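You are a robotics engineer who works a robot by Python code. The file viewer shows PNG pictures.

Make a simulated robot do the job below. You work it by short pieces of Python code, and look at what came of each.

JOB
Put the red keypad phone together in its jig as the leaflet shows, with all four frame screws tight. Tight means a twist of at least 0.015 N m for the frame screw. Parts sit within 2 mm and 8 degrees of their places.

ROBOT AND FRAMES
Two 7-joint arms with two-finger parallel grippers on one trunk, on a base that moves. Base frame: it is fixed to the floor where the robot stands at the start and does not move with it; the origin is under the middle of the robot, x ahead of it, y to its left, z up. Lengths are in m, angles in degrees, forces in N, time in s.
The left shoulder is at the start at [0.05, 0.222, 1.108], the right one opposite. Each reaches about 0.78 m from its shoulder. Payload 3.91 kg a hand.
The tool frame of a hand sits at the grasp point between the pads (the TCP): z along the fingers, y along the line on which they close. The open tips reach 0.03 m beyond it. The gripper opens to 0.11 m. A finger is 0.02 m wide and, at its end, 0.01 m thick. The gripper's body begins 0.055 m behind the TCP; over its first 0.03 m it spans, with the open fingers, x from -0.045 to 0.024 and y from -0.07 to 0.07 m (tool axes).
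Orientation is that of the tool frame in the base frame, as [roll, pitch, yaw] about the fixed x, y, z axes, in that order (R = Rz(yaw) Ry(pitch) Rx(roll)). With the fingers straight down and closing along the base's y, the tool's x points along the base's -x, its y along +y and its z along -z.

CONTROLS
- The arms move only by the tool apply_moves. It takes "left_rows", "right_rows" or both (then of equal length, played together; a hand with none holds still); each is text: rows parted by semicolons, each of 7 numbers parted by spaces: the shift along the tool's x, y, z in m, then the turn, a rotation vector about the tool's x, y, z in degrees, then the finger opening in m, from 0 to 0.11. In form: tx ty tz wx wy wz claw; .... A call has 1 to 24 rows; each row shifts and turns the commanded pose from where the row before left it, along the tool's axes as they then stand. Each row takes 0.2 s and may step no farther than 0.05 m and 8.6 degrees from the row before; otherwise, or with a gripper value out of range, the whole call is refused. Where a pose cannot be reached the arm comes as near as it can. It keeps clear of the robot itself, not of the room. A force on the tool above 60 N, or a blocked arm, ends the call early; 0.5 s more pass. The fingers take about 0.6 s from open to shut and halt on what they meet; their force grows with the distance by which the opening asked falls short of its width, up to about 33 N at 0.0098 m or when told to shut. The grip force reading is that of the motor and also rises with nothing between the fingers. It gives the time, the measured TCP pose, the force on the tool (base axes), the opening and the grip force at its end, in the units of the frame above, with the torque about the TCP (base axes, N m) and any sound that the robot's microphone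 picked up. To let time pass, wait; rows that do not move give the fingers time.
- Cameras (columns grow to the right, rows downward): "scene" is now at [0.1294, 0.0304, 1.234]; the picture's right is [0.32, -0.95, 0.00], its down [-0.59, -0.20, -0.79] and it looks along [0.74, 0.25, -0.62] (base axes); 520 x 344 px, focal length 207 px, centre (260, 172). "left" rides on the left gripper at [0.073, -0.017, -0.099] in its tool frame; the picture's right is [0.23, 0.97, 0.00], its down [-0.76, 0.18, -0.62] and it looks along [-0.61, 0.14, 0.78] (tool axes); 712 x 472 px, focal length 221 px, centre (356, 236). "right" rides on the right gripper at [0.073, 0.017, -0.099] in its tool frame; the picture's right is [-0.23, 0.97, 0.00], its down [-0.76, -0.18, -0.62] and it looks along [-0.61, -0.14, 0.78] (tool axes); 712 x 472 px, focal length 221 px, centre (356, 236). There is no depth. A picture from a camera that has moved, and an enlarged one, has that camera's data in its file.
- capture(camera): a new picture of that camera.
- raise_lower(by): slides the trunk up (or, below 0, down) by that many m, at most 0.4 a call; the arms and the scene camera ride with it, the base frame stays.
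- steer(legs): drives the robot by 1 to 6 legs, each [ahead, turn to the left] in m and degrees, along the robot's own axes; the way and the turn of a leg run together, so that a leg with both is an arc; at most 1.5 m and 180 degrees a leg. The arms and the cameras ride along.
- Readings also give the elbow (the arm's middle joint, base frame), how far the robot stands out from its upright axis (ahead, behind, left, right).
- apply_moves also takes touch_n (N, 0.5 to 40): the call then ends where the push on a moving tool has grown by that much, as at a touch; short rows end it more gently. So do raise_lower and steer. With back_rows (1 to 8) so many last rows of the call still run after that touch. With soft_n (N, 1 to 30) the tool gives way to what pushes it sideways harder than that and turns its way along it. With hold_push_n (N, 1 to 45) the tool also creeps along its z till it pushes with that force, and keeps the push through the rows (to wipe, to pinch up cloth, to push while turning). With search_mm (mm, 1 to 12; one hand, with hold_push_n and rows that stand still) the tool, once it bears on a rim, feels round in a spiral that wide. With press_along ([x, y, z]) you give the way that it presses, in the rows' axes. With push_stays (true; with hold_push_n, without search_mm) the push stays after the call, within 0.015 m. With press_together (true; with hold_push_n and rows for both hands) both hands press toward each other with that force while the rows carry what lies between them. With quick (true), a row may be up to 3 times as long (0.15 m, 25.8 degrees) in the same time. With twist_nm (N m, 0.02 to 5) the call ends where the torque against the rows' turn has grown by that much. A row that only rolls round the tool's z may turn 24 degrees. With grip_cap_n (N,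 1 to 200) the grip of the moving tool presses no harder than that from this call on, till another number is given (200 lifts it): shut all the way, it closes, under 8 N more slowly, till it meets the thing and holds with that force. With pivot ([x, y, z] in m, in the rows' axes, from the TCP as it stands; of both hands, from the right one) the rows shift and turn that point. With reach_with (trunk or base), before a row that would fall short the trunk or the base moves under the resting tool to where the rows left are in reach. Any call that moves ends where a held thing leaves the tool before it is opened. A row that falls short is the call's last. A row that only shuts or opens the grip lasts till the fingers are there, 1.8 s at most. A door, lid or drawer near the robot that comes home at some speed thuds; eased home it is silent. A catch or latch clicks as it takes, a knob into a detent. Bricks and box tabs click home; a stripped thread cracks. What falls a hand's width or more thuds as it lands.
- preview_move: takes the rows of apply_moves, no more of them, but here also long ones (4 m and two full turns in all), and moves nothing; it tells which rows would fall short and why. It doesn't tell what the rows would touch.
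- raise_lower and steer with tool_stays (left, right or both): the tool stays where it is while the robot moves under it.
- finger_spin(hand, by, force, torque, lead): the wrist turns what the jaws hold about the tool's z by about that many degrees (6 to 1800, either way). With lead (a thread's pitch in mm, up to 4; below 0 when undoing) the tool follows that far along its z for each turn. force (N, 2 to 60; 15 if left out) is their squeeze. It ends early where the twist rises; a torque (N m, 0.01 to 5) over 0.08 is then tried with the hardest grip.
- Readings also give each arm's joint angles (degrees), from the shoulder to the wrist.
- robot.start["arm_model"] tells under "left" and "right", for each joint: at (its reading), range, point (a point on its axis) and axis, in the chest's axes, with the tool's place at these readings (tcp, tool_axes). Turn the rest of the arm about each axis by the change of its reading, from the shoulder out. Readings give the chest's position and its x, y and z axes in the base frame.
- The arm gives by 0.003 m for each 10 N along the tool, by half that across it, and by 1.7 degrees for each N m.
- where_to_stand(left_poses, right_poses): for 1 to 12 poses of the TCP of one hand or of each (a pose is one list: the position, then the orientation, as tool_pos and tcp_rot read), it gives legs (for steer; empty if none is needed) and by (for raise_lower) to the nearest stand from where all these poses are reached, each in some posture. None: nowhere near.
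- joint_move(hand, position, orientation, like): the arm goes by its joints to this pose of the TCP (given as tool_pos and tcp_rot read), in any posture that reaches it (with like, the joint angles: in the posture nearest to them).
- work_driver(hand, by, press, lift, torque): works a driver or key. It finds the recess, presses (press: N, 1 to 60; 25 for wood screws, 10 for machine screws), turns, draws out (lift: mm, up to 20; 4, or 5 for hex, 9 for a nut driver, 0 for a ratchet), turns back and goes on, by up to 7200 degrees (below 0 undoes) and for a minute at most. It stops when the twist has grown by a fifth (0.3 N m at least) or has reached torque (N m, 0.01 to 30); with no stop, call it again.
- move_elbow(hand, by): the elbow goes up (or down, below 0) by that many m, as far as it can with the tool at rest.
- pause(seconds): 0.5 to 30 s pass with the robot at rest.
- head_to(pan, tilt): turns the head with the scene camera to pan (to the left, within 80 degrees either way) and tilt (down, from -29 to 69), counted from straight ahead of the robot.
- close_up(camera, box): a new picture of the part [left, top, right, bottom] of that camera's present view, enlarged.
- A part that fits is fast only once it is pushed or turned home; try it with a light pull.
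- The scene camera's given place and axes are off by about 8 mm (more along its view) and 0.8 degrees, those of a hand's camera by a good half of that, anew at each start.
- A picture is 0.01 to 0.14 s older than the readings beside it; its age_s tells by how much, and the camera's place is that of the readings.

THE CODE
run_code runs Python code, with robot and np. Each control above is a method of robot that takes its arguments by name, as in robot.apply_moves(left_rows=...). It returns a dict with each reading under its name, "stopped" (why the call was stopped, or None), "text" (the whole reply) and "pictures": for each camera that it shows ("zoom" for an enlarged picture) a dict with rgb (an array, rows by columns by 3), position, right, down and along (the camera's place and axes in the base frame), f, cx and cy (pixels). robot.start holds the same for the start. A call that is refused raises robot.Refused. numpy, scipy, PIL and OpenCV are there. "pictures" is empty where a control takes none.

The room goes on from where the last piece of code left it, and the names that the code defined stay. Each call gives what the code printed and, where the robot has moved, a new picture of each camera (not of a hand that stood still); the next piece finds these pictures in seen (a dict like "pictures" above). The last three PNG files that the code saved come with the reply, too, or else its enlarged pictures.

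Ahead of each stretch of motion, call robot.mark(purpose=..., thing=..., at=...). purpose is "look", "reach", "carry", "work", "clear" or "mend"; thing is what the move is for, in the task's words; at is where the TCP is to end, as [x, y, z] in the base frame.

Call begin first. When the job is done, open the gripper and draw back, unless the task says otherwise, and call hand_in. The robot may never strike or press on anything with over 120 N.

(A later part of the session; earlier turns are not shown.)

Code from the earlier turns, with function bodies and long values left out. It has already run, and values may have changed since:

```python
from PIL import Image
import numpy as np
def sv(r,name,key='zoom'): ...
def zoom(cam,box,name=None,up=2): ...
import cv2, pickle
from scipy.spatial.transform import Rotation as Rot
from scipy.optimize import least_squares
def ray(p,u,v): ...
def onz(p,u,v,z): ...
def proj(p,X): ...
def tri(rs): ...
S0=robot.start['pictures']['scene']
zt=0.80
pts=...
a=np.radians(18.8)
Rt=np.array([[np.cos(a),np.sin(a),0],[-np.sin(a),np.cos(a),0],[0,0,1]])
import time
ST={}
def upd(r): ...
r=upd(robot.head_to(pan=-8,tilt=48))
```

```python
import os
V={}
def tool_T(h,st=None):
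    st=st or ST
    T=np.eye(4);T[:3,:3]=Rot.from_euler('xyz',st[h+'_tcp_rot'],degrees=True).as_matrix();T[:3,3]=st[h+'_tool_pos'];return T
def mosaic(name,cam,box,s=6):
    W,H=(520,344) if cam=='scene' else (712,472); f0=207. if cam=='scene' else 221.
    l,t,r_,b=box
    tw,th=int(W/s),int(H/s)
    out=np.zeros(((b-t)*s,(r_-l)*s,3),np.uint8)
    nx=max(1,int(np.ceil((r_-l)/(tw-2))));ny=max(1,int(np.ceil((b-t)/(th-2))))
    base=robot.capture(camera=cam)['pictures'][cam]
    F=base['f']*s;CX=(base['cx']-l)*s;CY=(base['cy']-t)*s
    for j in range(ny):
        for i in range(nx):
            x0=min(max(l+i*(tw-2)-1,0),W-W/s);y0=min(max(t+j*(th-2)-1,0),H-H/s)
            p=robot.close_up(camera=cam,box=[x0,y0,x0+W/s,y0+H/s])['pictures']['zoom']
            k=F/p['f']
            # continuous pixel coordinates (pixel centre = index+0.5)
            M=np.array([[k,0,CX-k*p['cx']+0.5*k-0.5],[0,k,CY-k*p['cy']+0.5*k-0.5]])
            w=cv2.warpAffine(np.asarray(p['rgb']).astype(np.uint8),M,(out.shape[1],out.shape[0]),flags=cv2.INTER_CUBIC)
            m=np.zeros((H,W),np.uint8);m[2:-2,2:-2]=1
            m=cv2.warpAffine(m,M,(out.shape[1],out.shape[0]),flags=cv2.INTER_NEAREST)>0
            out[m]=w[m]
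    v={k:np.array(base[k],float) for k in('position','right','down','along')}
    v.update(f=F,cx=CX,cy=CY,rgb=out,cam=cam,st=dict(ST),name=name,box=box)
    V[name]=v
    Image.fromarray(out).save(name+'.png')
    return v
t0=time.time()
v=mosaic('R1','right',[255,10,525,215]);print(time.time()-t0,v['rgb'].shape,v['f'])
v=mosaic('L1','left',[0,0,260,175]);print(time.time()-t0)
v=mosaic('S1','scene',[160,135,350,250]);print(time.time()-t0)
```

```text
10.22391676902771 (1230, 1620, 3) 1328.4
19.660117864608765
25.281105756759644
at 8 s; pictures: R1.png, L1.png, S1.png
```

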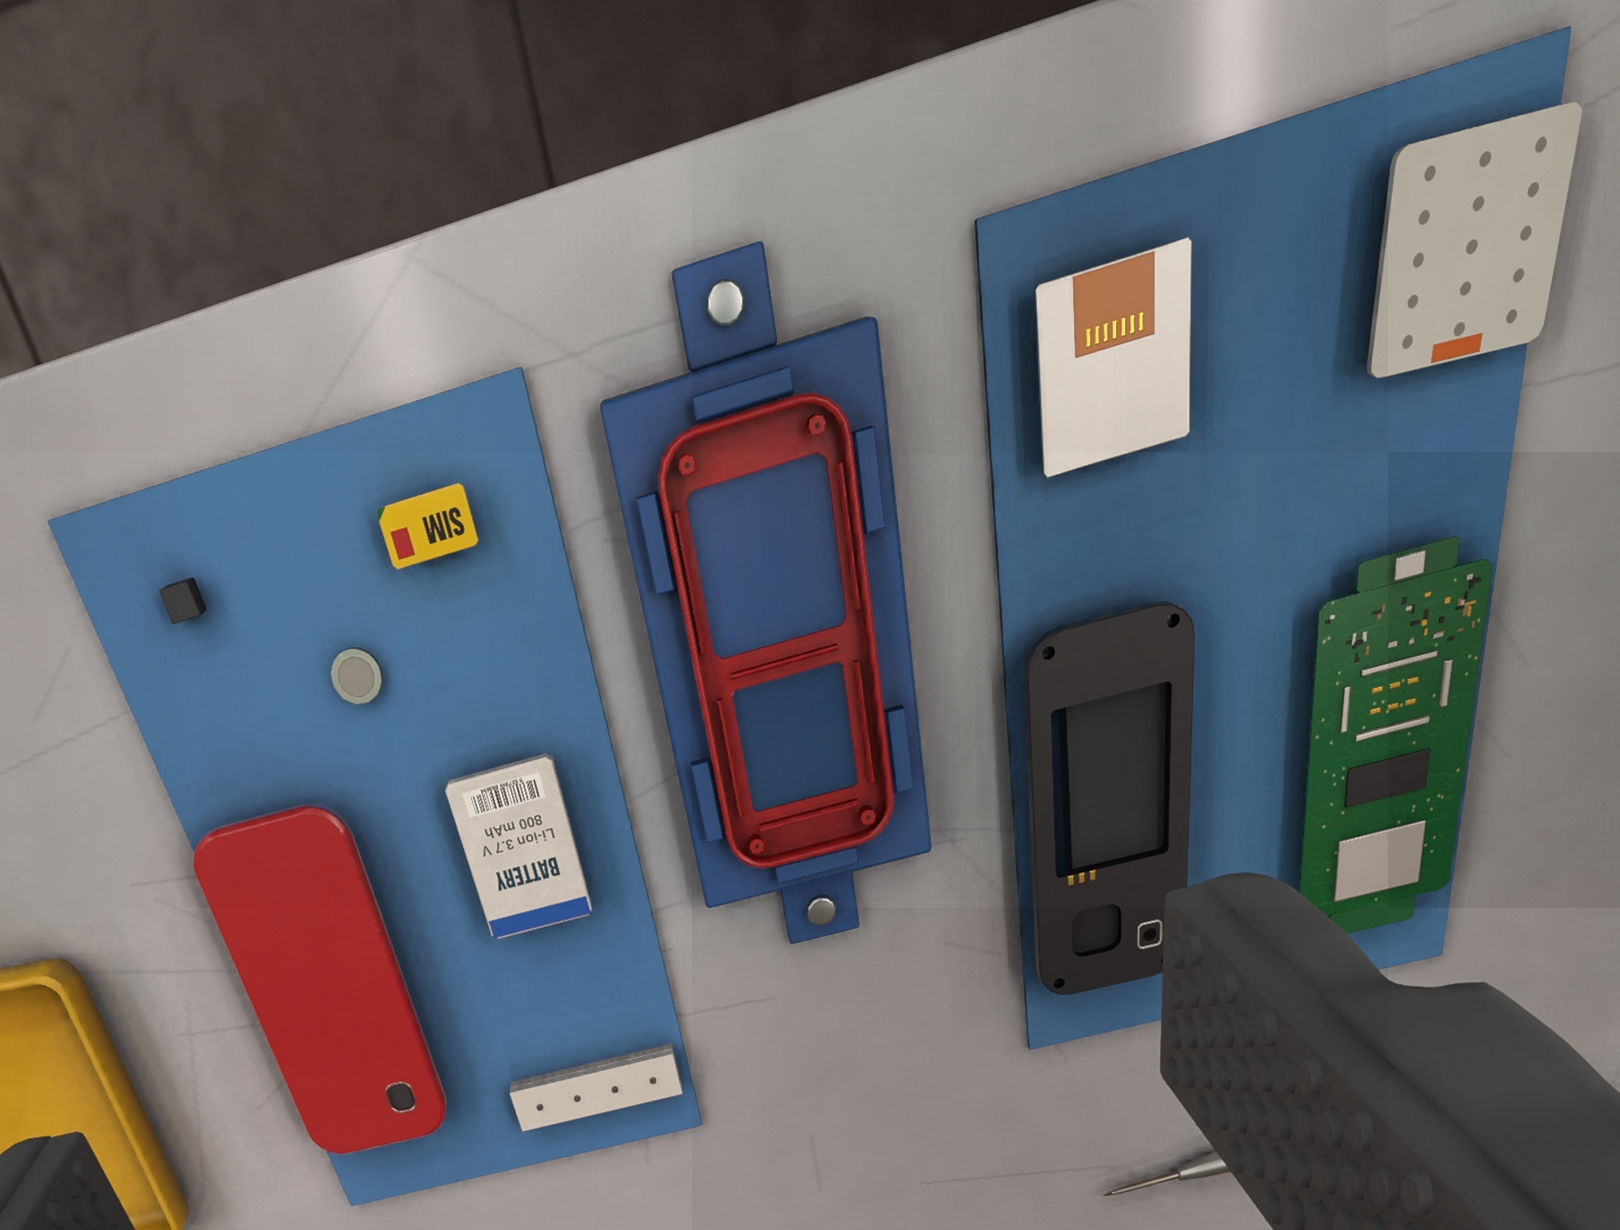

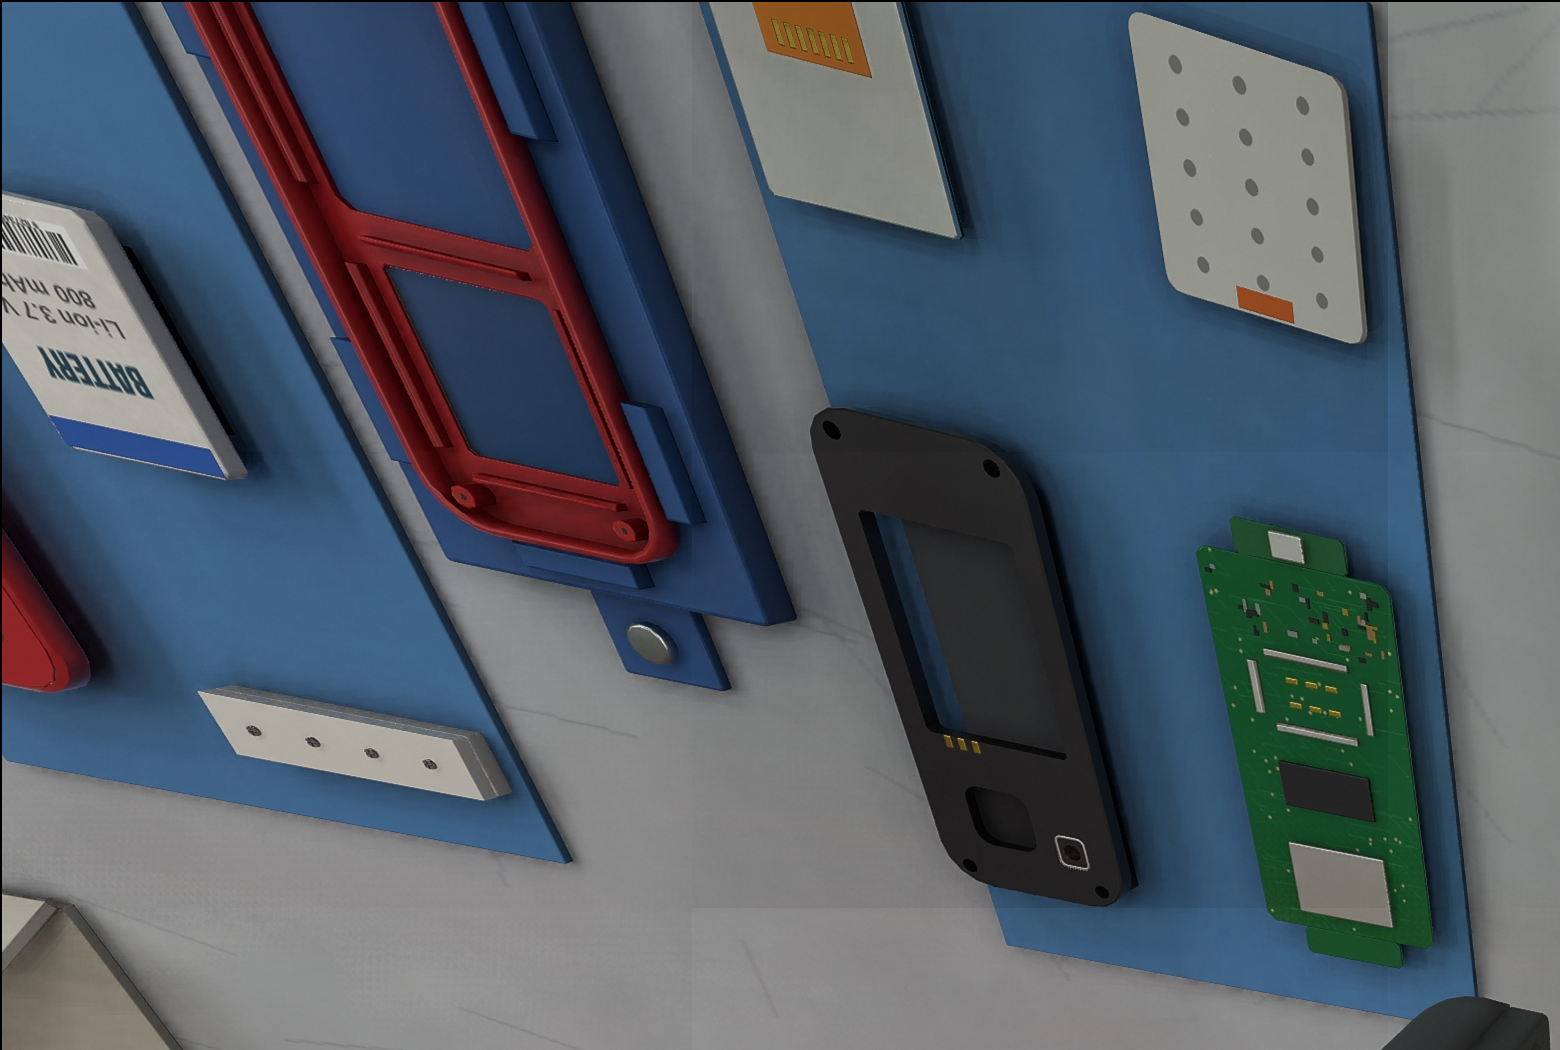

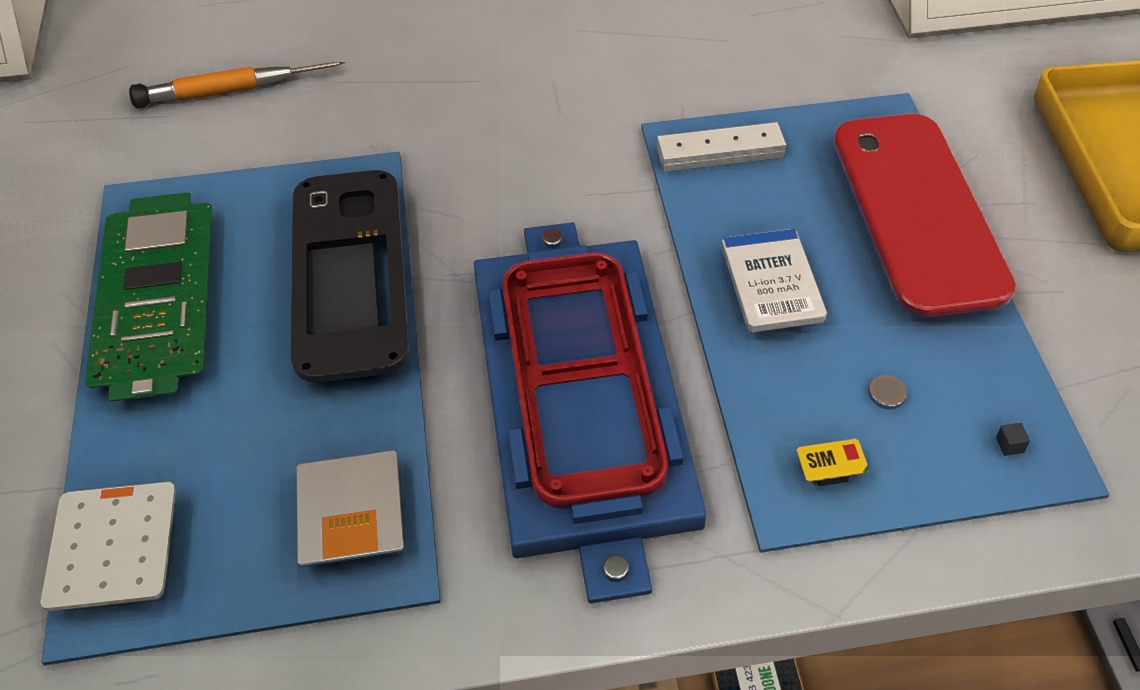

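```python
OBS={}   # (view,point)->(u,v,sigma)
def ob(view,d,s=1.0):
    for k,(u,v) in d.items(): OBS[(view,k)]=(u+0.5,v+0.5,s)
def kd(view,cols,rev):
    d={}
    for c,col in enumerate(cols):
        for i,q in enumerate(col): d['k%d%d'%((4-i) if rev else i,c)]=q
    ob(view,d)
kd('R1',[[(1540,145),(1533,190),(1526,233),(1519,275),(1511,316)],[(1485,159),(1478,203),(1472,246),(1465,288),(1459,329)],[(1430,173),(1424,217),(1418,260),(1413,302),(1407,342)]],True)
kd('L1',[[(1302,105),(1307,157),(1312,206),(1317,254),(1322,301)],[(1239,85),(1245,137),(1251,187),(1257,236),(1263,283)],[(1175,64),(1182,117),(1189,168),(1196,217),(1203,265)]],True)
kd('S1',[[(81,506),(77,526),(74,547),(70,568),(66,589)],[(116,502),(113,522),(110,542),(106,563),(103,585)],[(151,498),(148,518),(145,539),(142,559),(139,580)]],False)
ob('R1',dict(bNL=(817,425),bNR=(687,464),bFL=(868,817),bFR=(757,846),fNL=(1173,620),fNR=(1048,652),fFR=(1059,983),s0=(653,1080),s1=(615,1089),s2=(577,1098),s3=(540,1107),mLNL=(1571,27),mLNR=(976,219),mLFR=(1029,1048),mLFL=(1443,954),mRNL=(522,368),mRNR=(48,521),mRFL=(701,1125),mRFR=(351,1204),dtNL=(1154,252),dtNR=(1073,277),dtFL=(1154,334),dtFR=(1075,357),shNL=(1426,823),shNR=(1338,844),shFR=(1335,902),shFL=(1419,881),simr=(402,543),coin=(356,676),btFL=(588,915),btFR=(494,937),tip=(1104,1195)))
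ob('L1',dict(bFL=(626,531),bFR=(463,495),fNL=(991,468),fNR=(831,430),fFR=(970,865),fFL=(1102,892),s0=(430,764),s1=(372,753),s2=(313,742),s3=(254,731),mLFR=(1007,944),mRFL=(567,863),dtFL=(871,77),dtFR=(768,50),shNL=(1383,860),shNR=(1288,842),shFR=(1299,909),shFL=(1392,927),btFL=(224,476),btFR=(69,446)))
ob('S1',dict(bFL=(521,275),bFR=(602,266),bNL=(556,485),bNR=(648,472),fNL=(306,366),fNR=(393,356),fFR=(383,183),fFL=(305,190),s0=(679,145),s1=(707,141),s2=(736,138),s3=(764,134),mLNL=(43,662),mLNR=(440,601),mLFR=(400,153),mLFL=(105,185),mRNL=(760,549),mRNR=(1108,495),mRFL=(642,124),mRFR=(909,94),dtNL=(323,560),dtNR=(378,553),dtFL=(322,516),dtFR=(375,509),shNL=(125,249),shNR=(185,243),shFR=(187,210),shFL=(127,216),simr=(850,451),coin=(888,390),btFL=(723,237),btFR=(795,229),tip=(344,63)))
def nomT(v):
    T=np.eye(4);R=np.stack([v['right'],v['down'],v['along']],1);U,_,Wt=np.linalg.svd(R);T[:3,:3]=U@Wt;T[:3,3]=v['position'];return T
def dT(x):
    T=np.eye(4);T[:3,:3]=Rot.from_rotvec(x[3:6]).as_matrix();T[:3,3]=x[:3];return T
MOUNT={h:np.linalg.inv(tool_T(h,V[n]['st']))@nomT(V[n]) for h,n in(('left','L1'),('right','R1'))}
print(MOUNT)
CAL={c:np.zeros(6) for c in('left','right','scene')};VN={};P={}
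def camT(n): 
    v=V[n]
    if v['cam']=='scene': return nomT(v)@dT(CAL['scene'])@dT(VN.get(n,np.zeros(6)))
    return toolTv(n)@MOUNT[v['cam']]@dT(CAL[v['cam']])
def toolTv(n):
    v=V[n]; return nomT(v)@np.linalg.inv(MOUNT[v['cam']])@dT(VN.get(n,np.zeros(6)))
def pr(n,X,T=None):
    v=V[n];T=camT(n) if T is None else T;Y=(np.asarray(X,float)-T[:3,3])@T[:3,:3]
    return np.stack([v['cx']+v['f']*Y[...,0]/Y[...,2],v['cy']+v['f']*Y[...,1]/Y[...,2]],-1)
def rayv(n,u,w):
    v=V[n];T=camT(n);d=T[:3,:3]@np.array([(u-v['cx'])/v['f'],(w-v['cy'])/v['f'],1]);return T[:3,3],d/np.linalg.norm(d)
def onzv(n,u,w,z):
    o,d=rayv(n,u,w);return o+d*(z-o[2])/d[2]
from scipy.sparse import lil_matrix
EXTRA=[]  # functions giving extra residuals
LEVEL=[['mLNL','mLNR','mLFR','mLFL','mRNL','mRNR','mRFL','mRFR'],['bFL','bFR','bNL','bNR'],['k%d%d'%(i,j) for i in range(5) for j in range(3)]]
def BA(verbose=True):
    from collections import Counter
    cnt=Counter(k for(_,k) in OBS); names=[k for k in cnt if cnt[k]>=2]
    views=sorted({n for(n,k) in OBS if k in names})
    for k in names:
        if k not in P: P[k]=tri([rayv(n,*OBS[(n,kk)][:2]) for(n,kk) in OBS if kk==k])[0]
    cams=['left','right','scene']
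    x0=np.concatenate([CAL[c] for c in cams]+[VN.get(n,np.zeros(6)) for n in views]+[P[k] for k in names])
    o=18+6*len(views);idx={k:i for i,k in enumerate(names)}
    per={n:([idx[k] for(nn,k) in OBS if nn==n and k in idx],np.array([OBS[(nn,k)] for(nn,k) in OBS if nn==n and k in idx])) for n in views}
    def setx(x):
        for i,c in enumerate(cams): CAL[c]=x[6*i:6*i+6].copy()
        for i,n in enumerate(views): VN[n]=x[18+6*i:24+6*i].copy()
        X=x[o:].reshape(-1,3)
        for k in names:P[k]=X[idx[k]].copy()
        return X
    d2r=np.pi/180
    def f(x):
        X=setx(x);res=[]
        for n in views:
            ii,q=per[n];res.append(((pr(n,X[ii])-q[:,:2])/q[:,2:3]).ravel())
        for c in cams: res.append(CAL[c]/(np.array([.006]*3+[.6*d2r]*3) if c=='scene' else np.array([.003]*3+[.35*d2r]*3)))
        for n in views: res.append(VN[n]/(np.array([.001]*3+[.15*d2r]*3) if V[n]['cam']=='scene' else np.array([.0005]*3+[.08*d2r]*3)))
        for g in LEVEL:
            z=np.array([P[k][2] for k in g if k in idx])
            if len(z)>1: res.append((z-z.mean())/0.0002)
        for e in EXTRA: res.append(np.atleast_1d(e()))
        return np.concatenate(res)
    s=least_squares(f,x0,x_scale=1e-3,loss='soft_l1',f_scale=2.0,max_nfev=30)
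    setx(s.x)
    if verbose:
        for c in cams: print(c,CAL[c][:3]*1e3,CAL[c][3:]/d2r)
        for n in views:
            ii,q=per[n];e=np.linalg.norm(pr(n,np.array([P[names[i]] for i in ii]))-q[:,:2],axis=1)
            print(n,len(e),'rms %.2f'%np.sqrt((e**2).mean()),'noise',np.round(VN[n][:3]*1e3,2),np.round(VN[n][3:]/d2r,2),[(names[ii[j]],round(float(e[j]),1)) for j in np.argsort(-e)[:3] if e[j]>2.0])
    return s
s=BA()
for k in P: print(k,P[k])
v=mosaic('Lf1','left',[180,150,280,260]);v=mosaic('Lf1b','left',[410,190,510,300])
```

```text
{'left': array([[ 0.2252, -0.761 , -0.6084,  0.0736],
       [ 0.9743,  0.1771,  0.1391, -0.0189],
       [ 0.0019, -0.6241,  0.7814, -0.0972],
       [ 0.    ,  0.    ,  0.    ,  1.    ]]), 'right': array([[-0.2252, -0.7618, -0.6074,  0.0736],
       [ 0.9743, -0.1743, -0.1426,  0.0185],
       [ 0.0028, -0.6239,  0.7815, -0.0988],
       [ 0.    ,  0.    ,  0.    ,  1.    ]])}
left [ 0.1382 -2.623   1.1798] [-0.112   0.079   0.1757]
right [0.4678 0.6676 0.9711] [-0.0756  0.3255  0.1697]
scene [  0.6033  -9.2474 -11.7262] [0.0831 0.3901 0.0178]
L1 35 rms 0.59 noise [ 0.03 -0.    0.07] [-0.01 -0.01  0.  ] []
R1 47 rms 0.56 noise [-0.03  0.01  0.01] [-0.02 -0.01 -0.  ] []
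S1 48 rms 1.24 noise [ 0.02 -0.21 -0.23] [0.01 0.02 0.  ] [('fFR', 5.8), ('fFL', 4.7)]
k40 [0.5596 0.2808 0.8282]
k30 [0.5673 0.2832 0.8282]
k20 [0.575  0.2855 0.8282]
k10 [0.5828 0.2878 0.8282]
k00 [0.5906 0.2901 0.8281]
k41 [0.563  0.269  0.8282]
k31 [0.5708 0.2713 0.8282]
k21 [0.5785 0.2736 0.8282]
k11 [0.5863 0.2759 0.8282]
k01 [0.5941 0.2783 0.8282]
k42 [0.5665 0.2572 0.8283]
k32 [0.5743 0.2595 0.8283]
k22 [0.582  0.2618 0.8282]
k12 [0.5898 0.2641 0.8283]
k02 [0.5977 0.2664 0.8282]
bNL [0.6263 0.1211 0.8315]
bNR [0.6373 0.0888 0.8315]
bFL [0.7214 0.1542 0.8315]
bFR [0.7324 0.1216 0.8316]
fNL [0.6627 0.2287 0.8298]
fNR [0.6734 0.1962 0.8298]
fFR [0.7689 0.228  0.8293]
s0 [0.8164 0.0988 0.8254]
s1 [0.8208 0.086  0.8256]
s2 [0.8254 0.0729 0.8255]
s3 [0.8299 0.0601 0.8257]
mLNL [0.5382 0.2839 0.8154]
mLNR [0.5826 0.1551 0.8153]
mLFR [0.799  0.2303 0.8153]
mLFL [0.7545 0.3595 0.8154]
mRNL [0.6214 0.0445 0.8154]
mRNR [ 0.6659 -0.0843  0.8154]
mRFL [0.8379 0.1191 0.8153]
mRFR [ 0.8822 -0.0096  0.8154]
dtNL [0.5857 0.1976 0.8262]
dtNR [0.5919 0.1795 0.8254]
dtFL [0.6012 0.2026 0.8276]
dtFR [0.6073 0.1844 0.8275]
shNL [0.7104 0.3265 0.8268]
shNR [0.7189 0.3025 0.8264]
shFR [0.7363 0.3087 0.8274]
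shFL [0.728  0.3328 0.8273]
simr [0.6617 0.0143 0.8266]
coin [ 0.6973 -0.0005  0.8196]
btFL [0.7579 0.0721 0.8303]
btFR [0.7683 0.0424 0.8302]
tip [0.8545 0.2745 0.8177]
fFL [0.7579 0.2607 0.8296]
at 8 s; pictures: Lf1.png, Lf1b.png
```

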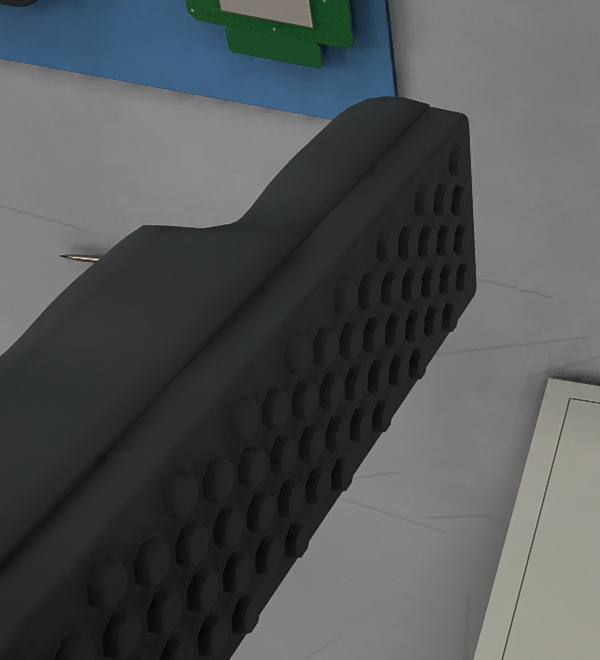

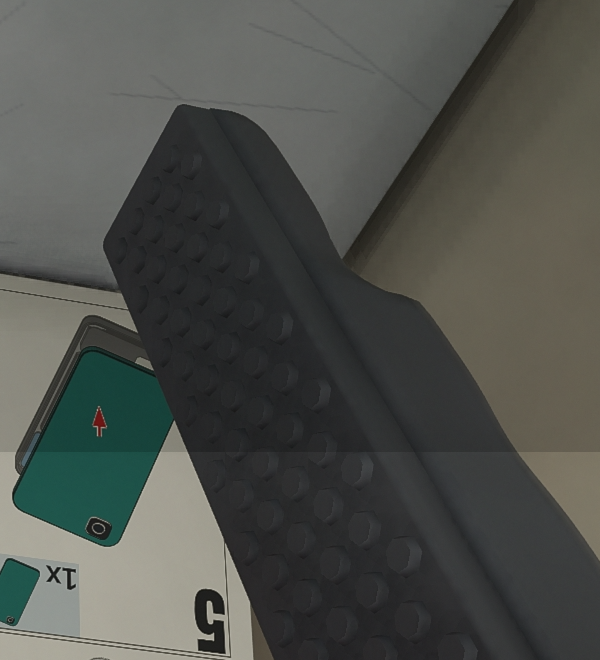

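```python
PAIRS={'left':[],'right':[]}
for h in PAIRS:
    PAIRS[h].append(np.linalg.inv(tool_T(h,robot.start))@nomT(robot.start['pictures'][h]))
    PAIRS[h].append(MOUNT[h].copy())
    print(h,[m[:3,3] for m in PAIRS[h]])
    MOUNT[h]=MOUNT[h].copy()
    MOUNT[h][:3,3]=[0.073,-0.0175 if h=='left' else 0.0175,-0.099]
    MOUNT[h][:3,:3]=Rot.from_matrix([m[:3,:3] for m in PAIRS[h]]).mean().as_matrix()
    print(MOUNT[h])
s=BA(False)
def ray_tool(n,u,w):
    o,d=rayv(n,u,w);T=toolTv(n);return T[:3,:3].T@(o-T[:3,3]),T[:3,:3].T@d
for n,y,pp in(('Lf1',-.055,[(469,113),(477,297)]),('Lf1b',.055,[(180,102),(102,246)])):
    for q in pp:
        o,d=ray_tool(n,*q);print(n,(o+d*(y-o[1])/d[1])*1e3)
# table-aligned frame W, origin at the shell centre
e=(P['mLFR']-P['mLNR'])+(P['mLFL']-P['mLNL'])+(P['mRFL']-P['mRNL'])+(P['mRFR']-P['mRNR']);print('mat yaw',np.degrees(np.arctan2(e[1],e[0])))
def setW():
    global W,YAW
    e=P['bFL']+P['bFR']-P['bNL']-P['bNR'];YAW=np.degrees(np.arctan2(e[1],e[0]))
    W=np.eye(4);W[:3,:3]=Rot.from_euler('z',YAW,degrees=True).as_matrix();W[:3,3]=(P['bFL']+P['bFR']+P['bNL']+P['bNR'])/4;
setW();print(YAW,W[:3,3])
def toW(X): return (np.asarray(X)-W[:3,3])@W[:3,:3]*1e3
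def frW(x): return np.asarray(x,float)*1e-3@W[:3,:3].T+W[:3,3]
def ortho(n,xr,yr,z,k=10,grid=5,F=None):
    # top-down picture of plane z (mm in W); up = +x, left = +y
    xs=xr[1]-(np.arange(int((xr[1]-xr[0])*k))+.5)/k;ys=yr[1]-(np.arange(int((yr[1]-yr[0])*k))+.5)/k
    G=np.stack(np.broadcast_arrays(xs[:,None],ys[None,:],z+0*xs[:,None]),-1)
    X=frW(G) if F is None else G*1e-3@F[:3,:3].T+F[:3,3]
    uv=(pr(n,X)-0.5).astype(np.float32)
    im=cv2.remap(V[n]['rgb'],uv[...,0],uv[...,1],cv2.INTER_CUBIC)
    if grid:
        for x in np.arange(np.ceil(xr[0]/grid)*grid,xr[1],grid):
            r=int(round((xr[1]-x)*k));cv2.line(im,(0,r),(8,r),(255,255,0),1);cv2.putText(im,'%g'%x,(10,r+4),0,.4,(255,255,0),1)
            for y in np.arange(np.ceil(yr[0]/grid)*grid,yr[1],grid):
                c=int(round((yr[1]-y)*k))
                if 0<=r<im.shape[0] and 0<=c<im.shape[1]: im[max(r-1,0):r+1,max(c-1,0):c+1]=(0,255,255)
        for y in np.arange(np.ceil(yr[0]/grid)*grid,yr[1],grid):
            c=int(round((yr[1]-y)*k));cv2.line(im,(c,0),(c,8),(255,255,0),1);cv2.putText(im,'%g'%y,(c-10,22),0,.4,(255,255,0),1)
    return im
def save(name,*ims,gain=1.0):
    H=max(i.shape[0] for i in ims)
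    im=np.concatenate([np.pad(i,((0,H-i.shape[0]),(0,4),(0,0))) for i in ims],1)
    if gain!=1: im=(255*(im/255.)**(1/gain)).astype(np.uint8)
    Image.fromarray(im).save(name)
for k in P: 
    if k[0]!='k' or k in('k00','k02','k40','k42','k21'): print(k,np.round(toW(P[k]),1))
save('a.png',*[ortho(n,(-65,65),(-30,30),-3,9) for n in('R1','L1','S1')],gain=1.3)
save('b.png',ortho('R1',(-75,150),(55,205),-3,6,10),gain=1.2)
save('c.png',ortho('R1',(-75,150),(-205,-55),-3,6,10),gain=1.2)
```

```text
left [array([ 0.0729, -0.0172, -0.0998]), array([ 0.0736, -0.0189, -0.0972])]
[[ 0.2255 -0.7613 -0.6079  0.073 ]
 [ 0.9742  0.1766  0.1402 -0.0175]
 [ 0.0006 -0.6238  0.7816 -0.099 ]
 [ 0.      0.      0.      1.    ]]
right [array([ 0.0745,  0.0182, -0.0989]), array([ 0.0736,  0.0185, -0.0988])]
[[-0.2266 -0.7616 -0.6072  0.073 ]
 [ 0.974  -0.176  -0.1427  0.0175]
 [ 0.0018 -0.6237  0.7816 -0.099 ]
 [ 0.      0.      0.      1.    ]]
Lf1 [ 21.97   -55.      10.0606]
Lf1 [  4.4478 -55.       9.8675]
Lf1b [11.3049 55.     31.4369]
Lf1b [-9.4728 55.     31.4439]
mat yaw 19.12803030851992
19.103122950091254 [0.6794 0.1214 0.8314]
k40 [-61.  189.8  -3.4]
k00 [-28.6 188.5  -3.4]
k21 [-45.5 176.8  -3.3]
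k42 [-62.2 165.3  -3.2]
k02 [-29.7 163.7  -3.3]
bNL [-50.2  17.1  -0. ]
bNR [-50.4 -17.1  -0. ]
bFL [50.5 17.2 -0. ]
bFR [ 50.2 -17.2   0.1]
fNL [ 19.4 106.8  -1.8]
fNR [18.9 72.6 -1.7]
fFR [119.6  71.4  -2.2]
s0 [122.2 -66.3  -6.1]
s1 [122.1 -79.8  -5.9]
s2 [122.2 -93.7  -6. ]
s3 [ 122.2 -107.2   -5.8]
mLNL [-80.2 199.7 -16.2]
mLNR [-80.4  63.5 -16.2]
mLFR [148.8  63.7 -16.2]
mLFL [149.  200.4 -16.1]
mRNL [-79.9 -53.8 -16.2]
mRNR [ -80.  -190.1  -16.2]
mRFL [149.2 -54.1 -16.2]
mRFR [ 148.9 -190.2  -16.2]
dtNL [-63.5 102.6  -5.4]
dtNR [-63.6  83.5  -6.1]
dtFL [-47.3 102.3  -4. ]
dtFR [-47.4  83.1  -4. ]
shNL [ 96.6 183.7  -4.7]
shNR [ 96.7 158.2  -5.2]
shFR [115.2 158.3  -4.2]
shFL [115.2 183.8  -4.3]
simr [-51.7 -95.5  -4.9]
coin [ -22.9 -121.1  -11.9]
btFL [ 58.1 -72.4  -1.2]
btFR [  58.2 -103.9   -1.4]
tip [215.7  87.4 -13.8]
fFL [119.9 105.9  -1.9]
at 8 s; pictures: a.png, b.png, c.png
```

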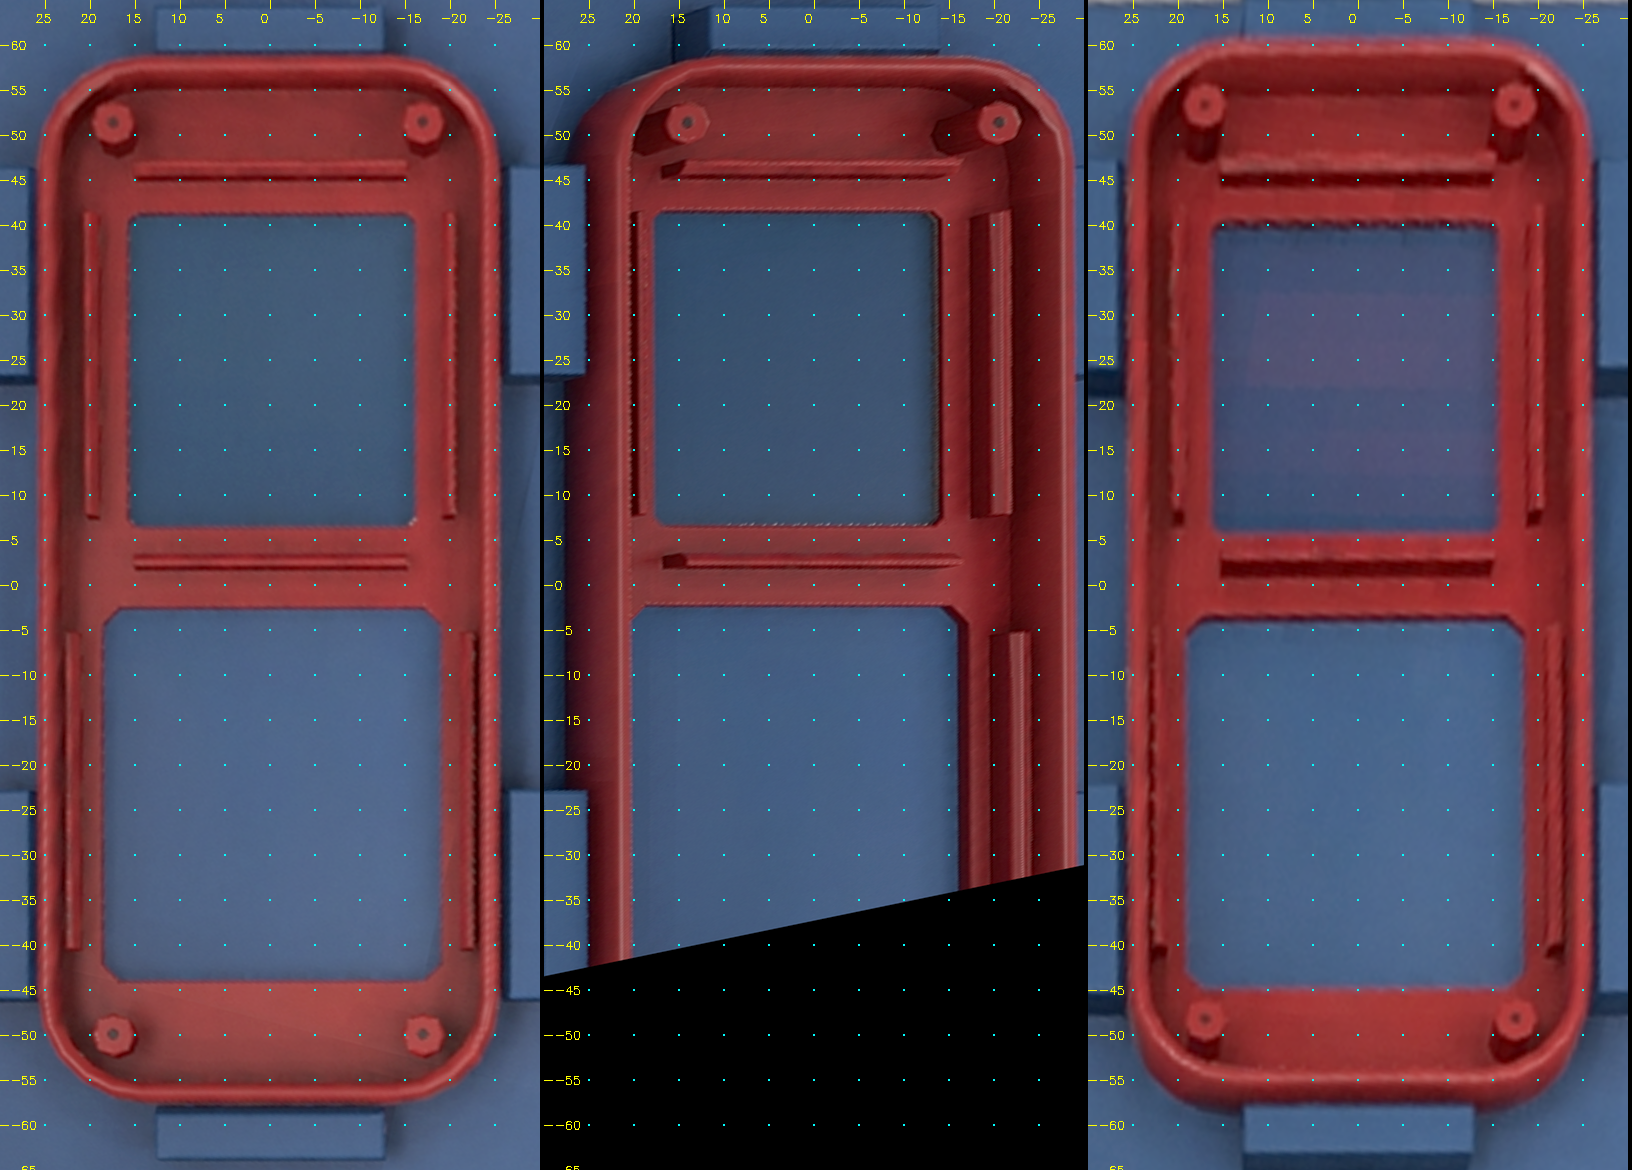

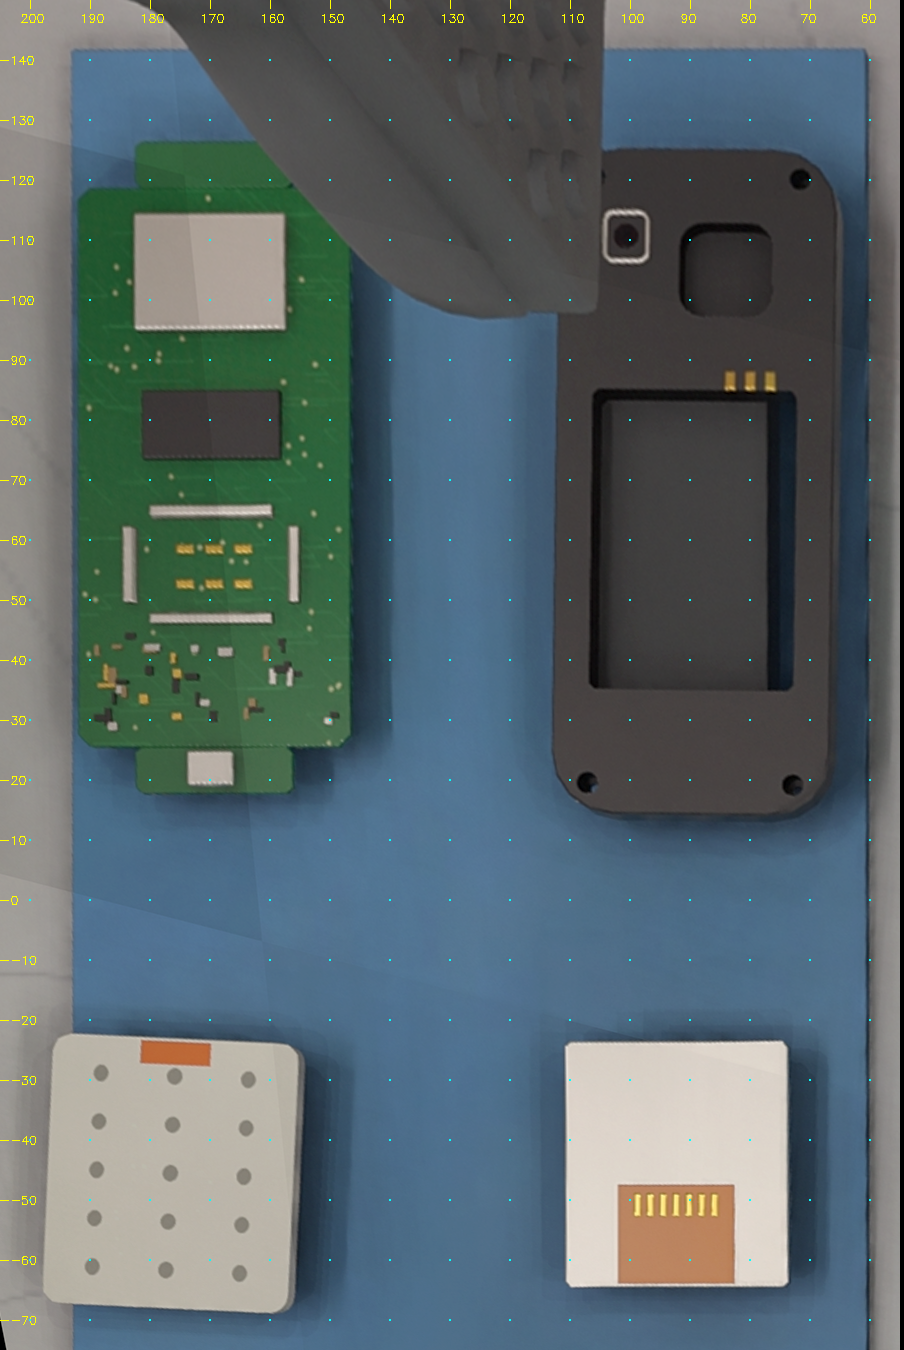

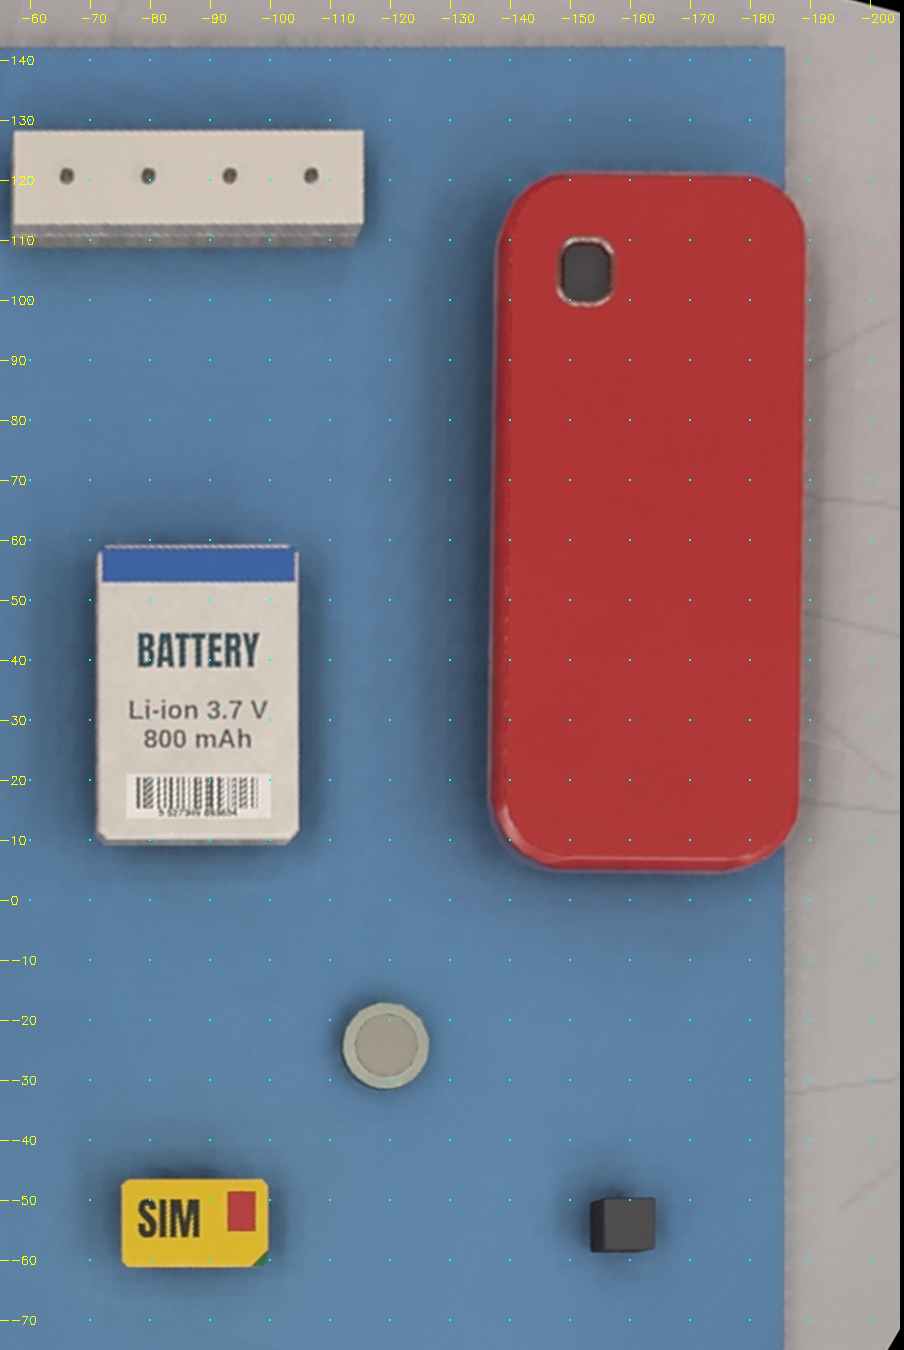

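```python
from scipy.spatial.transform import Slerp
D0=np.diag([-1.,1,-1])
def poseW(x,y,z,yaw=0,R=None):
    # TCP pose from W coordinates in mm, fingers down
    T=np.eye(4);T[:3,:3]=W[:3,:3]@(Rot.from_euler('z',yaw,degrees=True).as_matrix()@D0 if R is None else R);T[:3,3]=frW([x,y,z]);return T
def now(h):
    p=robot.capture(camera=h)['pictures'][h];return nomT(p)@np.linalg.inv(MOUNT[h])
def descr(T):
    R=W[:3,:3].T@T[:3,:3]@D0
    return np.round(toW(T[:3,3]),2),np.round(Rot.from_matrix(R).as_euler('xyz',degrees=True),2)
def path(T0,wps,n=None,step=0.04,ang=7.0,blend=0.03):
    Ts=[T0]+list(wps);pos=np.array([T[:3,3] for T in Ts]);rots=Rot.from_matrix([T[:3,:3] for T in Ts])
    seg=np.array([max(np.linalg.norm(pos[i+1]-pos[i]),np.degrees((rots[i].inv()*rots[i+1]).magnitude())*step/ang,1e-6) for i in range(len(Ts)-1)])
    s=np.r_[0,np.cumsum(seg)];L=s[-1]
    if n is None: n=max(2,int(np.ceil(L/step*1.3))+1)
    t=np.arange(1,n+1)/n;a=0.23
    u=np.where(t<a,t*t/(2*a),np.where(t>1-a,1-a-(1-t)**2/(2*a),t-a/2))/(1-a)*L
    sl=Slerp(s,rots);out=[]
    for q in u:
        q=min(q,L);b=min(blend,q,L-q);qq=q+np.linspace(-b,b,9)*0.5
        T=np.eye(4);T[:3,3]=[np.interp(qq,s,pos[:,i]).mean() for i in range(3)];T[:3,:3]=sl(q).as_matrix();out.append(T)
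    return out
def rows(T0,Ts,g):
    g=[g]*len(Ts) if np.isscalar(g) else g;out=[];A=T0
    for T,w in zip(Ts,g):
        D=np.linalg.inv(A)@T;out.append(' '.join('%.5f'%x for x in D[:3,3])+' '+' '.join('%.3f'%x for x in Rot.from_matrix(D[:3,:3]).as_rotvec(degrees=True))+' %.4f'%w);A=T
    return '; '.join(out)
GR={'left':0.11,'right':0.11}
def brief(r,hs=('left','right')):
    print('t',r['t'],'stopped:',r['stopped'])
    for h in hs: print(h,*descr(now(h)),'F',r[h+'_wrist_force'],'Tq',r[h+'_torque'],'w',r[h+'_grip_width'],'gf',r[h+'_grip_force'],'q',r[h+'_joint angles'])
    known=('t:','left_','right_','trunk','robot x','stands','chest','head','stops so')
    for l in r['text'].split('\n'):
        if not l.startswith(known): print('  >',l)
def go(left=None,right=None,gl=None,gr=None,n=None,preview=False,step=0.04,blend=0.03,**kw):
    T0={h:now(h) for h,w in(('left',left),('right',right)) if w is not None};w={'left':left,'right':right};g={'left':gl,'right':gr}
    for h in T0:
        if isinstance(w[h],np.ndarray) and w[h].ndim==2: w[h]=[w[h]]
    if n is None: n=max(len(path(T0[h],w[h],step=step)) for h in T0)
    a={}
    for h in T0:
        gg=GR[h] if g[h] is None else g[h]
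        if callable(gg): gg=[gg((i+1)/n) for i in range(n)]
        a[h+'_rows']=rows(T0[h],path(T0[h],w[h],n,step=step,blend=blend),gg)
        if not preview: GR[h]=gg if np.isscalar(gg) else gg[-1]
    if preview:
        r=robot.preview_move(**a);print(n,'rows:',r['text']);return r
    r=upd(robot.apply_moves(**a,**kw));brief(r,list(T0))
    for h in T0: PAIRS[h].append(np.linalg.inv(tool_T(h))@now(h)@MOUNT[h])
    return r
def mark(purpose,thing,T): robot.mark(purpose=purpose,thing=thing,at=[round(float(x),4) for x in (T[:3,3] if np.ndim(T)==2 else T)])
print(descr(now('left')),descr(now('right')))
TL=poseW(-44,92,68);TR=poseW(-10,-205,125)
go(left=TL,right=TR,gl=0.055,gr=0.05,preview=True)
```

```text
(array([ 18.34, 384.52, 291.33]), array([ 0.03,  0.07, -1.33])) (array([-18.64, -50.44, 316.6 ]), array([ 0.04, -0.  , -1.42]))
14 rows: left hand would fall short: row 11, 12, 13, 14 (row 11: joint 1, 2 at its end (1 is at the shoulder); short by 0.025 m and 0.0 degrees; another posture of the arm reaches the last pose; with reach_with the robot looks for a place from which the rows are in reach)
at 8 s; pictures: scene
```

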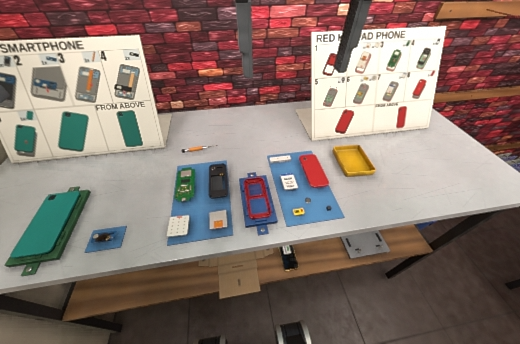

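```python
AM=robot.start['arm_model']
def chestT():
    T=np.eye(4);T[:3,:3]=np.array(ST['chest axes']).T;T[:3,3]=ST['chest position'];return T
def fk(h,q,full=False):
    m=AM[h];T=np.eye(4);pts=[]
    for i in range(7):
        p=np.array(m['point'][i]);a=np.array(m['axis'][i]);a=a/np.linalg.norm(a)
        pts.append(T[:3,:3]@p+T[:3,3])
        R=Rot.from_rotvec(a*np.radians(q[i]-m['at'][i])).as_matrix();M=np.eye(4);M[:3,:3]=R;M[:3,3]=p-R@p;T=T@M
    E=np.eye(4);E[:3,:3]=np.array(m['tool_axes']).T;E[:3,3]=m['tcp']
    return (T@E,np.array(pts)) if full else T@E
def ik(h,T,q0,dz=0,elbz=None,wq=1e-4):
    C=chestT();C[2,3]+=dz;Tc=np.linalg.inv(C)@T;rg=np.array(AM[h]['range']);q0=np.clip(q0,rg[:,0]+.01,rg[:,1]-.01)
    def f(q):
        A,pts=fk(h,q,True)
        r=[(A[:3,3]-Tc[:3,3])*1e3,Rot.from_matrix(Tc[:3,:3].T@A[:3,:3]).as_rotvec(degrees=True)*3,(q-q0)*wq*10]
        if elbz is not None:r.append([(pts[3][2]-elbz)*20])
        return np.concatenate(r)
    s=least_squares(f,q0,bounds=(rg[:,0],rg[:,1]),max_nfev=60)
    return s.x,np.linalg.norm(f(s.x)[:6]),fk(h,s.x,True)[1][3]
def margin(h,q):
    rg=np.array(AM[h]['range']);return np.min(np.minimum(q-rg[:,0],rg[:,1]-q))
rng=np.random.default_rng(0)
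for h,T in(('left',poseW(-44,92,25)),('right',poseW(0,0,25))):
    sols=[]
    for i in range(40):
        rg=np.array(AM[h]['range']);q,e,el=ik(h,T,rng.uniform(rg[:,0],rg[:,1]))
        if e<0.5:sols.append((el[2],q,el))
    print(h)
    for z,q,el in sorted(sols,key=lambda s:s[0]):print(np.round(q),np.round(el,2),round(margin(h,q)))
```

```text
left
[  51.   18.  -60.  111.   58. -115.   77.] [ 0.28  0.3  -0.17] 0
[  51.   18.  -60.  111.   58. -115.   77.] [ 0.28  0.3  -0.17] 0
[  54.   19.  -63.  111.   61. -112.   79.] [ 0.29  0.3  -0.16] 3
[  55.   19.  -64.  111.   62. -111.   80.] [ 0.29  0.3  -0.16] 4
[  59.   21.  -69.  111.   65. -107.   82.] [ 0.3   0.31 -0.14] 8
[  60.   22.  -70.  111.   66. -106.   82.] [ 0.3   0.31 -0.13] 9
[  60.   22.  -70.  111.   66. -106.   82.] [ 0.3   0.31 -0.13] 9
[  65.   23.  -75.  111.   70. -102.   84.] [ 0.31  0.32 -0.12] 13
[  72.   24.  -83.  111. -105.   95.  -94.] [ 0.32  0.33 -0.08] 20
[  75.   24.  -85.  111. -104.   93.  -93.] [ 0.32  0.33 -0.07] 22
[ 76.  24. -87. 111.  77. -92.  87.] [ 0.32  0.33 -0.07] 23
[ 77.  25. -88. 111.  78. -91.  87.] [ 0.32  0.33 -0.06] 24
[ 77.  25. -88. 111.  78. -91.  87.] [ 0.32  0.33 -0.06] 24
[  79.   25.  -90.  111. -101.   89.  -92.] [ 0.32  0.33 -0.05] 26
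[  88.   24. -100.  111.   85.  -81.   89.] [ 0.33  0.32 -0.01] 33
[ 102.   20. -115.  111.  -86.   66.  -91.] [0.33 0.3  0.05] 32
[ 127.   -1. -144.  111.  126.  -35.   75.] [0.3  0.2  0.17] 3
[ 130.   -5. -147.  111.  135.  -31.   68.] [0.29 0.18 0.18] 0
right
[  51.   15.  -55.  101.   54. -115.   65.] [ 0.28 -0.29 -0.17] 0
[  51.   15.  -55.  101.   54. -115.   65.] [ 0.28 -0.29 -0.17] 0
[  51.   15.  -55.  101.   54. -115.   65.] [ 0.28 -0.29 -0.17] 0
[  51.   15.  -55.  101.   54. -115.   65.] [ 0.28 -0.29 -0.17] 0
[  69.   23.  -77.  101. -108.   98. -106.] [ 0.32 -0.32 -0.1 ] 17
[ 71.  23. -79. 101.  74. -96.  74.] [ 0.32 -0.32 -0.09] 19
[  89.   23. -100.  101.  -93.   80. -103.] [ 0.33 -0.32 -0.01] 35
[  97.   21. -110.  101.  -87.   72. -103.] [ 0.33 -0.31  0.03] 37
[ 100.   20. -114.  101.   96.  -69.   77.] [ 0.33 -0.31  0.04] 33
[ 101.   20. -114.  101.  -84.   68. -103.] [ 0.33 -0.31  0.04] 33
[ 102.   19. -116.  101.   98.  -66.   76.] [ 0.33 -0.3   0.05] 31
[ 103.   19. -118.  101.   99.  -65.   76.] [ 0.33 -0.3   0.06] 29
[ 105.   18. -120.  101.  -80.   63. -104.] [ 0.33 -0.3   0.07] 27
[ 108.   16. -124.  101.  104.  -59.   75.] [ 0.33 -0.29  0.08] 23
[ 121.    5. -140.  101.  122.  -44.   67.] [ 0.31 -0.24  0.14] 7
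[ 122.    3. -142.  101.  -54.   42. -116.] [ 0.31 -0.23  0.15] 5
[ 123.    2. -144.  101.  -52.   41. -117.] [ 0.31 -0.22  0.15] 3
at 8 s; pictures: none, as the robot has not moved
```

```python
q0=np.array(ST['left_joint angles']);C=chestT()
TL=poseW(-44,110,135)
for guess in ([85,24,-92,111,80,-90,88],[95,24,-100,111,85,-85,88]):
    q1,e,el=ik('left',TL,np.array(guess,float));print(np.round(q1),e)
    for s_ in np.linspace(0,1,9):
        A,pts=fk('left',q0+(q1-q0)*s_,True);A=C@A
        print(np.round(toW(A[:3,3])),'elbow',np.round(toW((C@np.r_[pts[3],1])[:3])),'wrist',np.round(toW((C@np.r_[pts[5],1])[:3])),'z',np.round(W[:3,:3].T@A[:3,2],2))
print('wall',toW(onzv('S1',0,0,0.8)))
for u,v_,z in((160,262,0),(124,343,0),(55,198,.8),(123,139,.8)): print(toW(onz(S0,u,v_,z)))
go(right=TR,gr=0.05,preview=True)
```

```text
[ 92.  28. -83. 114.  95. -97.  88.] 5.87624811109449e-06
[ 19. 386. 292.] elbow [-247.  496.  454.] wrist [ 19. 385. 482.] z [-0.  0. -1.]
[-16. 463. 271.] elbow [-301.  539.  416.] wrist [-22. 480. 461.] z [ 0.04 -0.09 -1.  ]
[-40. 493. 222.] elbow [-331.  566.  356.] wrist [-49. 535. 408.] z [ 0.04 -0.22 -0.97]
[-43. 472. 167.] elbow [-328.  577.  290.] wrist [-47. 542. 344.] z [ 0.02 -0.36 -0.93]
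[-29. 410. 127.] elbow [-294.  569.  234.] wrist [-21. 499. 295.] z [-0.04 -0.47 -0.88]
[-13. 324. 113.] elbow [-237.  545.  201.] wrist [ 10. 417. 277.] z [-0.12 -0.49 -0.86]
[-11. 234. 118.] elbow [-171.  505.  201.] wrist [ 23. 311. 289.] z [-0.18 -0.41 -0.89]
[-25. 158. 130.] elbow [-113.  454.  233.] wrist [  4. 202. 312.] z [-0.15 -0.24 -0.96]
[-44. 110. 135.] elbow [-76. 395. 289.] wrist [-44. 110. 325.] z [ 0. -0. -1.]
[100.  28. -91. 114.  99. -90.  87.] 2.2220080207045806e-05
[ 19. 386. 292.] elbow [-247.  496.  454.] wrist [ 19. 385. 482.] z [-0.  0. -1.]
[-15. 464. 272.] elbow [-304.  539.  417.] wrist [-24. 482. 461.] z [ 0.05 -0.1  -0.99]
[-37. 491. 224.] elbow [-334.  566.  357.] wrist [-51. 538. 407.] z [ 0.07 -0.24 -0.97]
[-37. 467. 169.] elbow [-329.  577.  291.] wrist [-47. 542. 343.] z [ 0.06 -0.4  -0.92]
[-20. 399. 132.] elbow [-292.  569.  237.] wrist [-19. 496. 296.] z [-0.01 -0.51 -0.86]
[ -5. 308. 122.] elbow [-232.  545.  210.] wrist [ 13. 409. 282.] z [-0.1  -0.53 -0.84]
[ -8. 217. 129.] elbow [-165.  505.  217.] wrist [ 24. 302. 296.] z [-0.16 -0.45 -0.88]
[-26. 146. 136.] elbow [-110.  455.  258.] wrist [  2. 195. 318.] z [-0.14 -0.26 -0.95]
[-44. 110. 135.] elbow [-81. 396. 323.] wrist [-44. 110. 325.] z [ 0. -0. -1.]
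wall [322.4433 277.3911 -31.391 ]
[ 118.2642  710.3082 -831.391 ]
[-278.1435  731.5567 -831.391 ]
[-117.7359  689.8992  -31.391 ]
[230.9386 670.4413 -31.391 ]
10 rows: every row is in reach
at 8 s; pictures: scene
```

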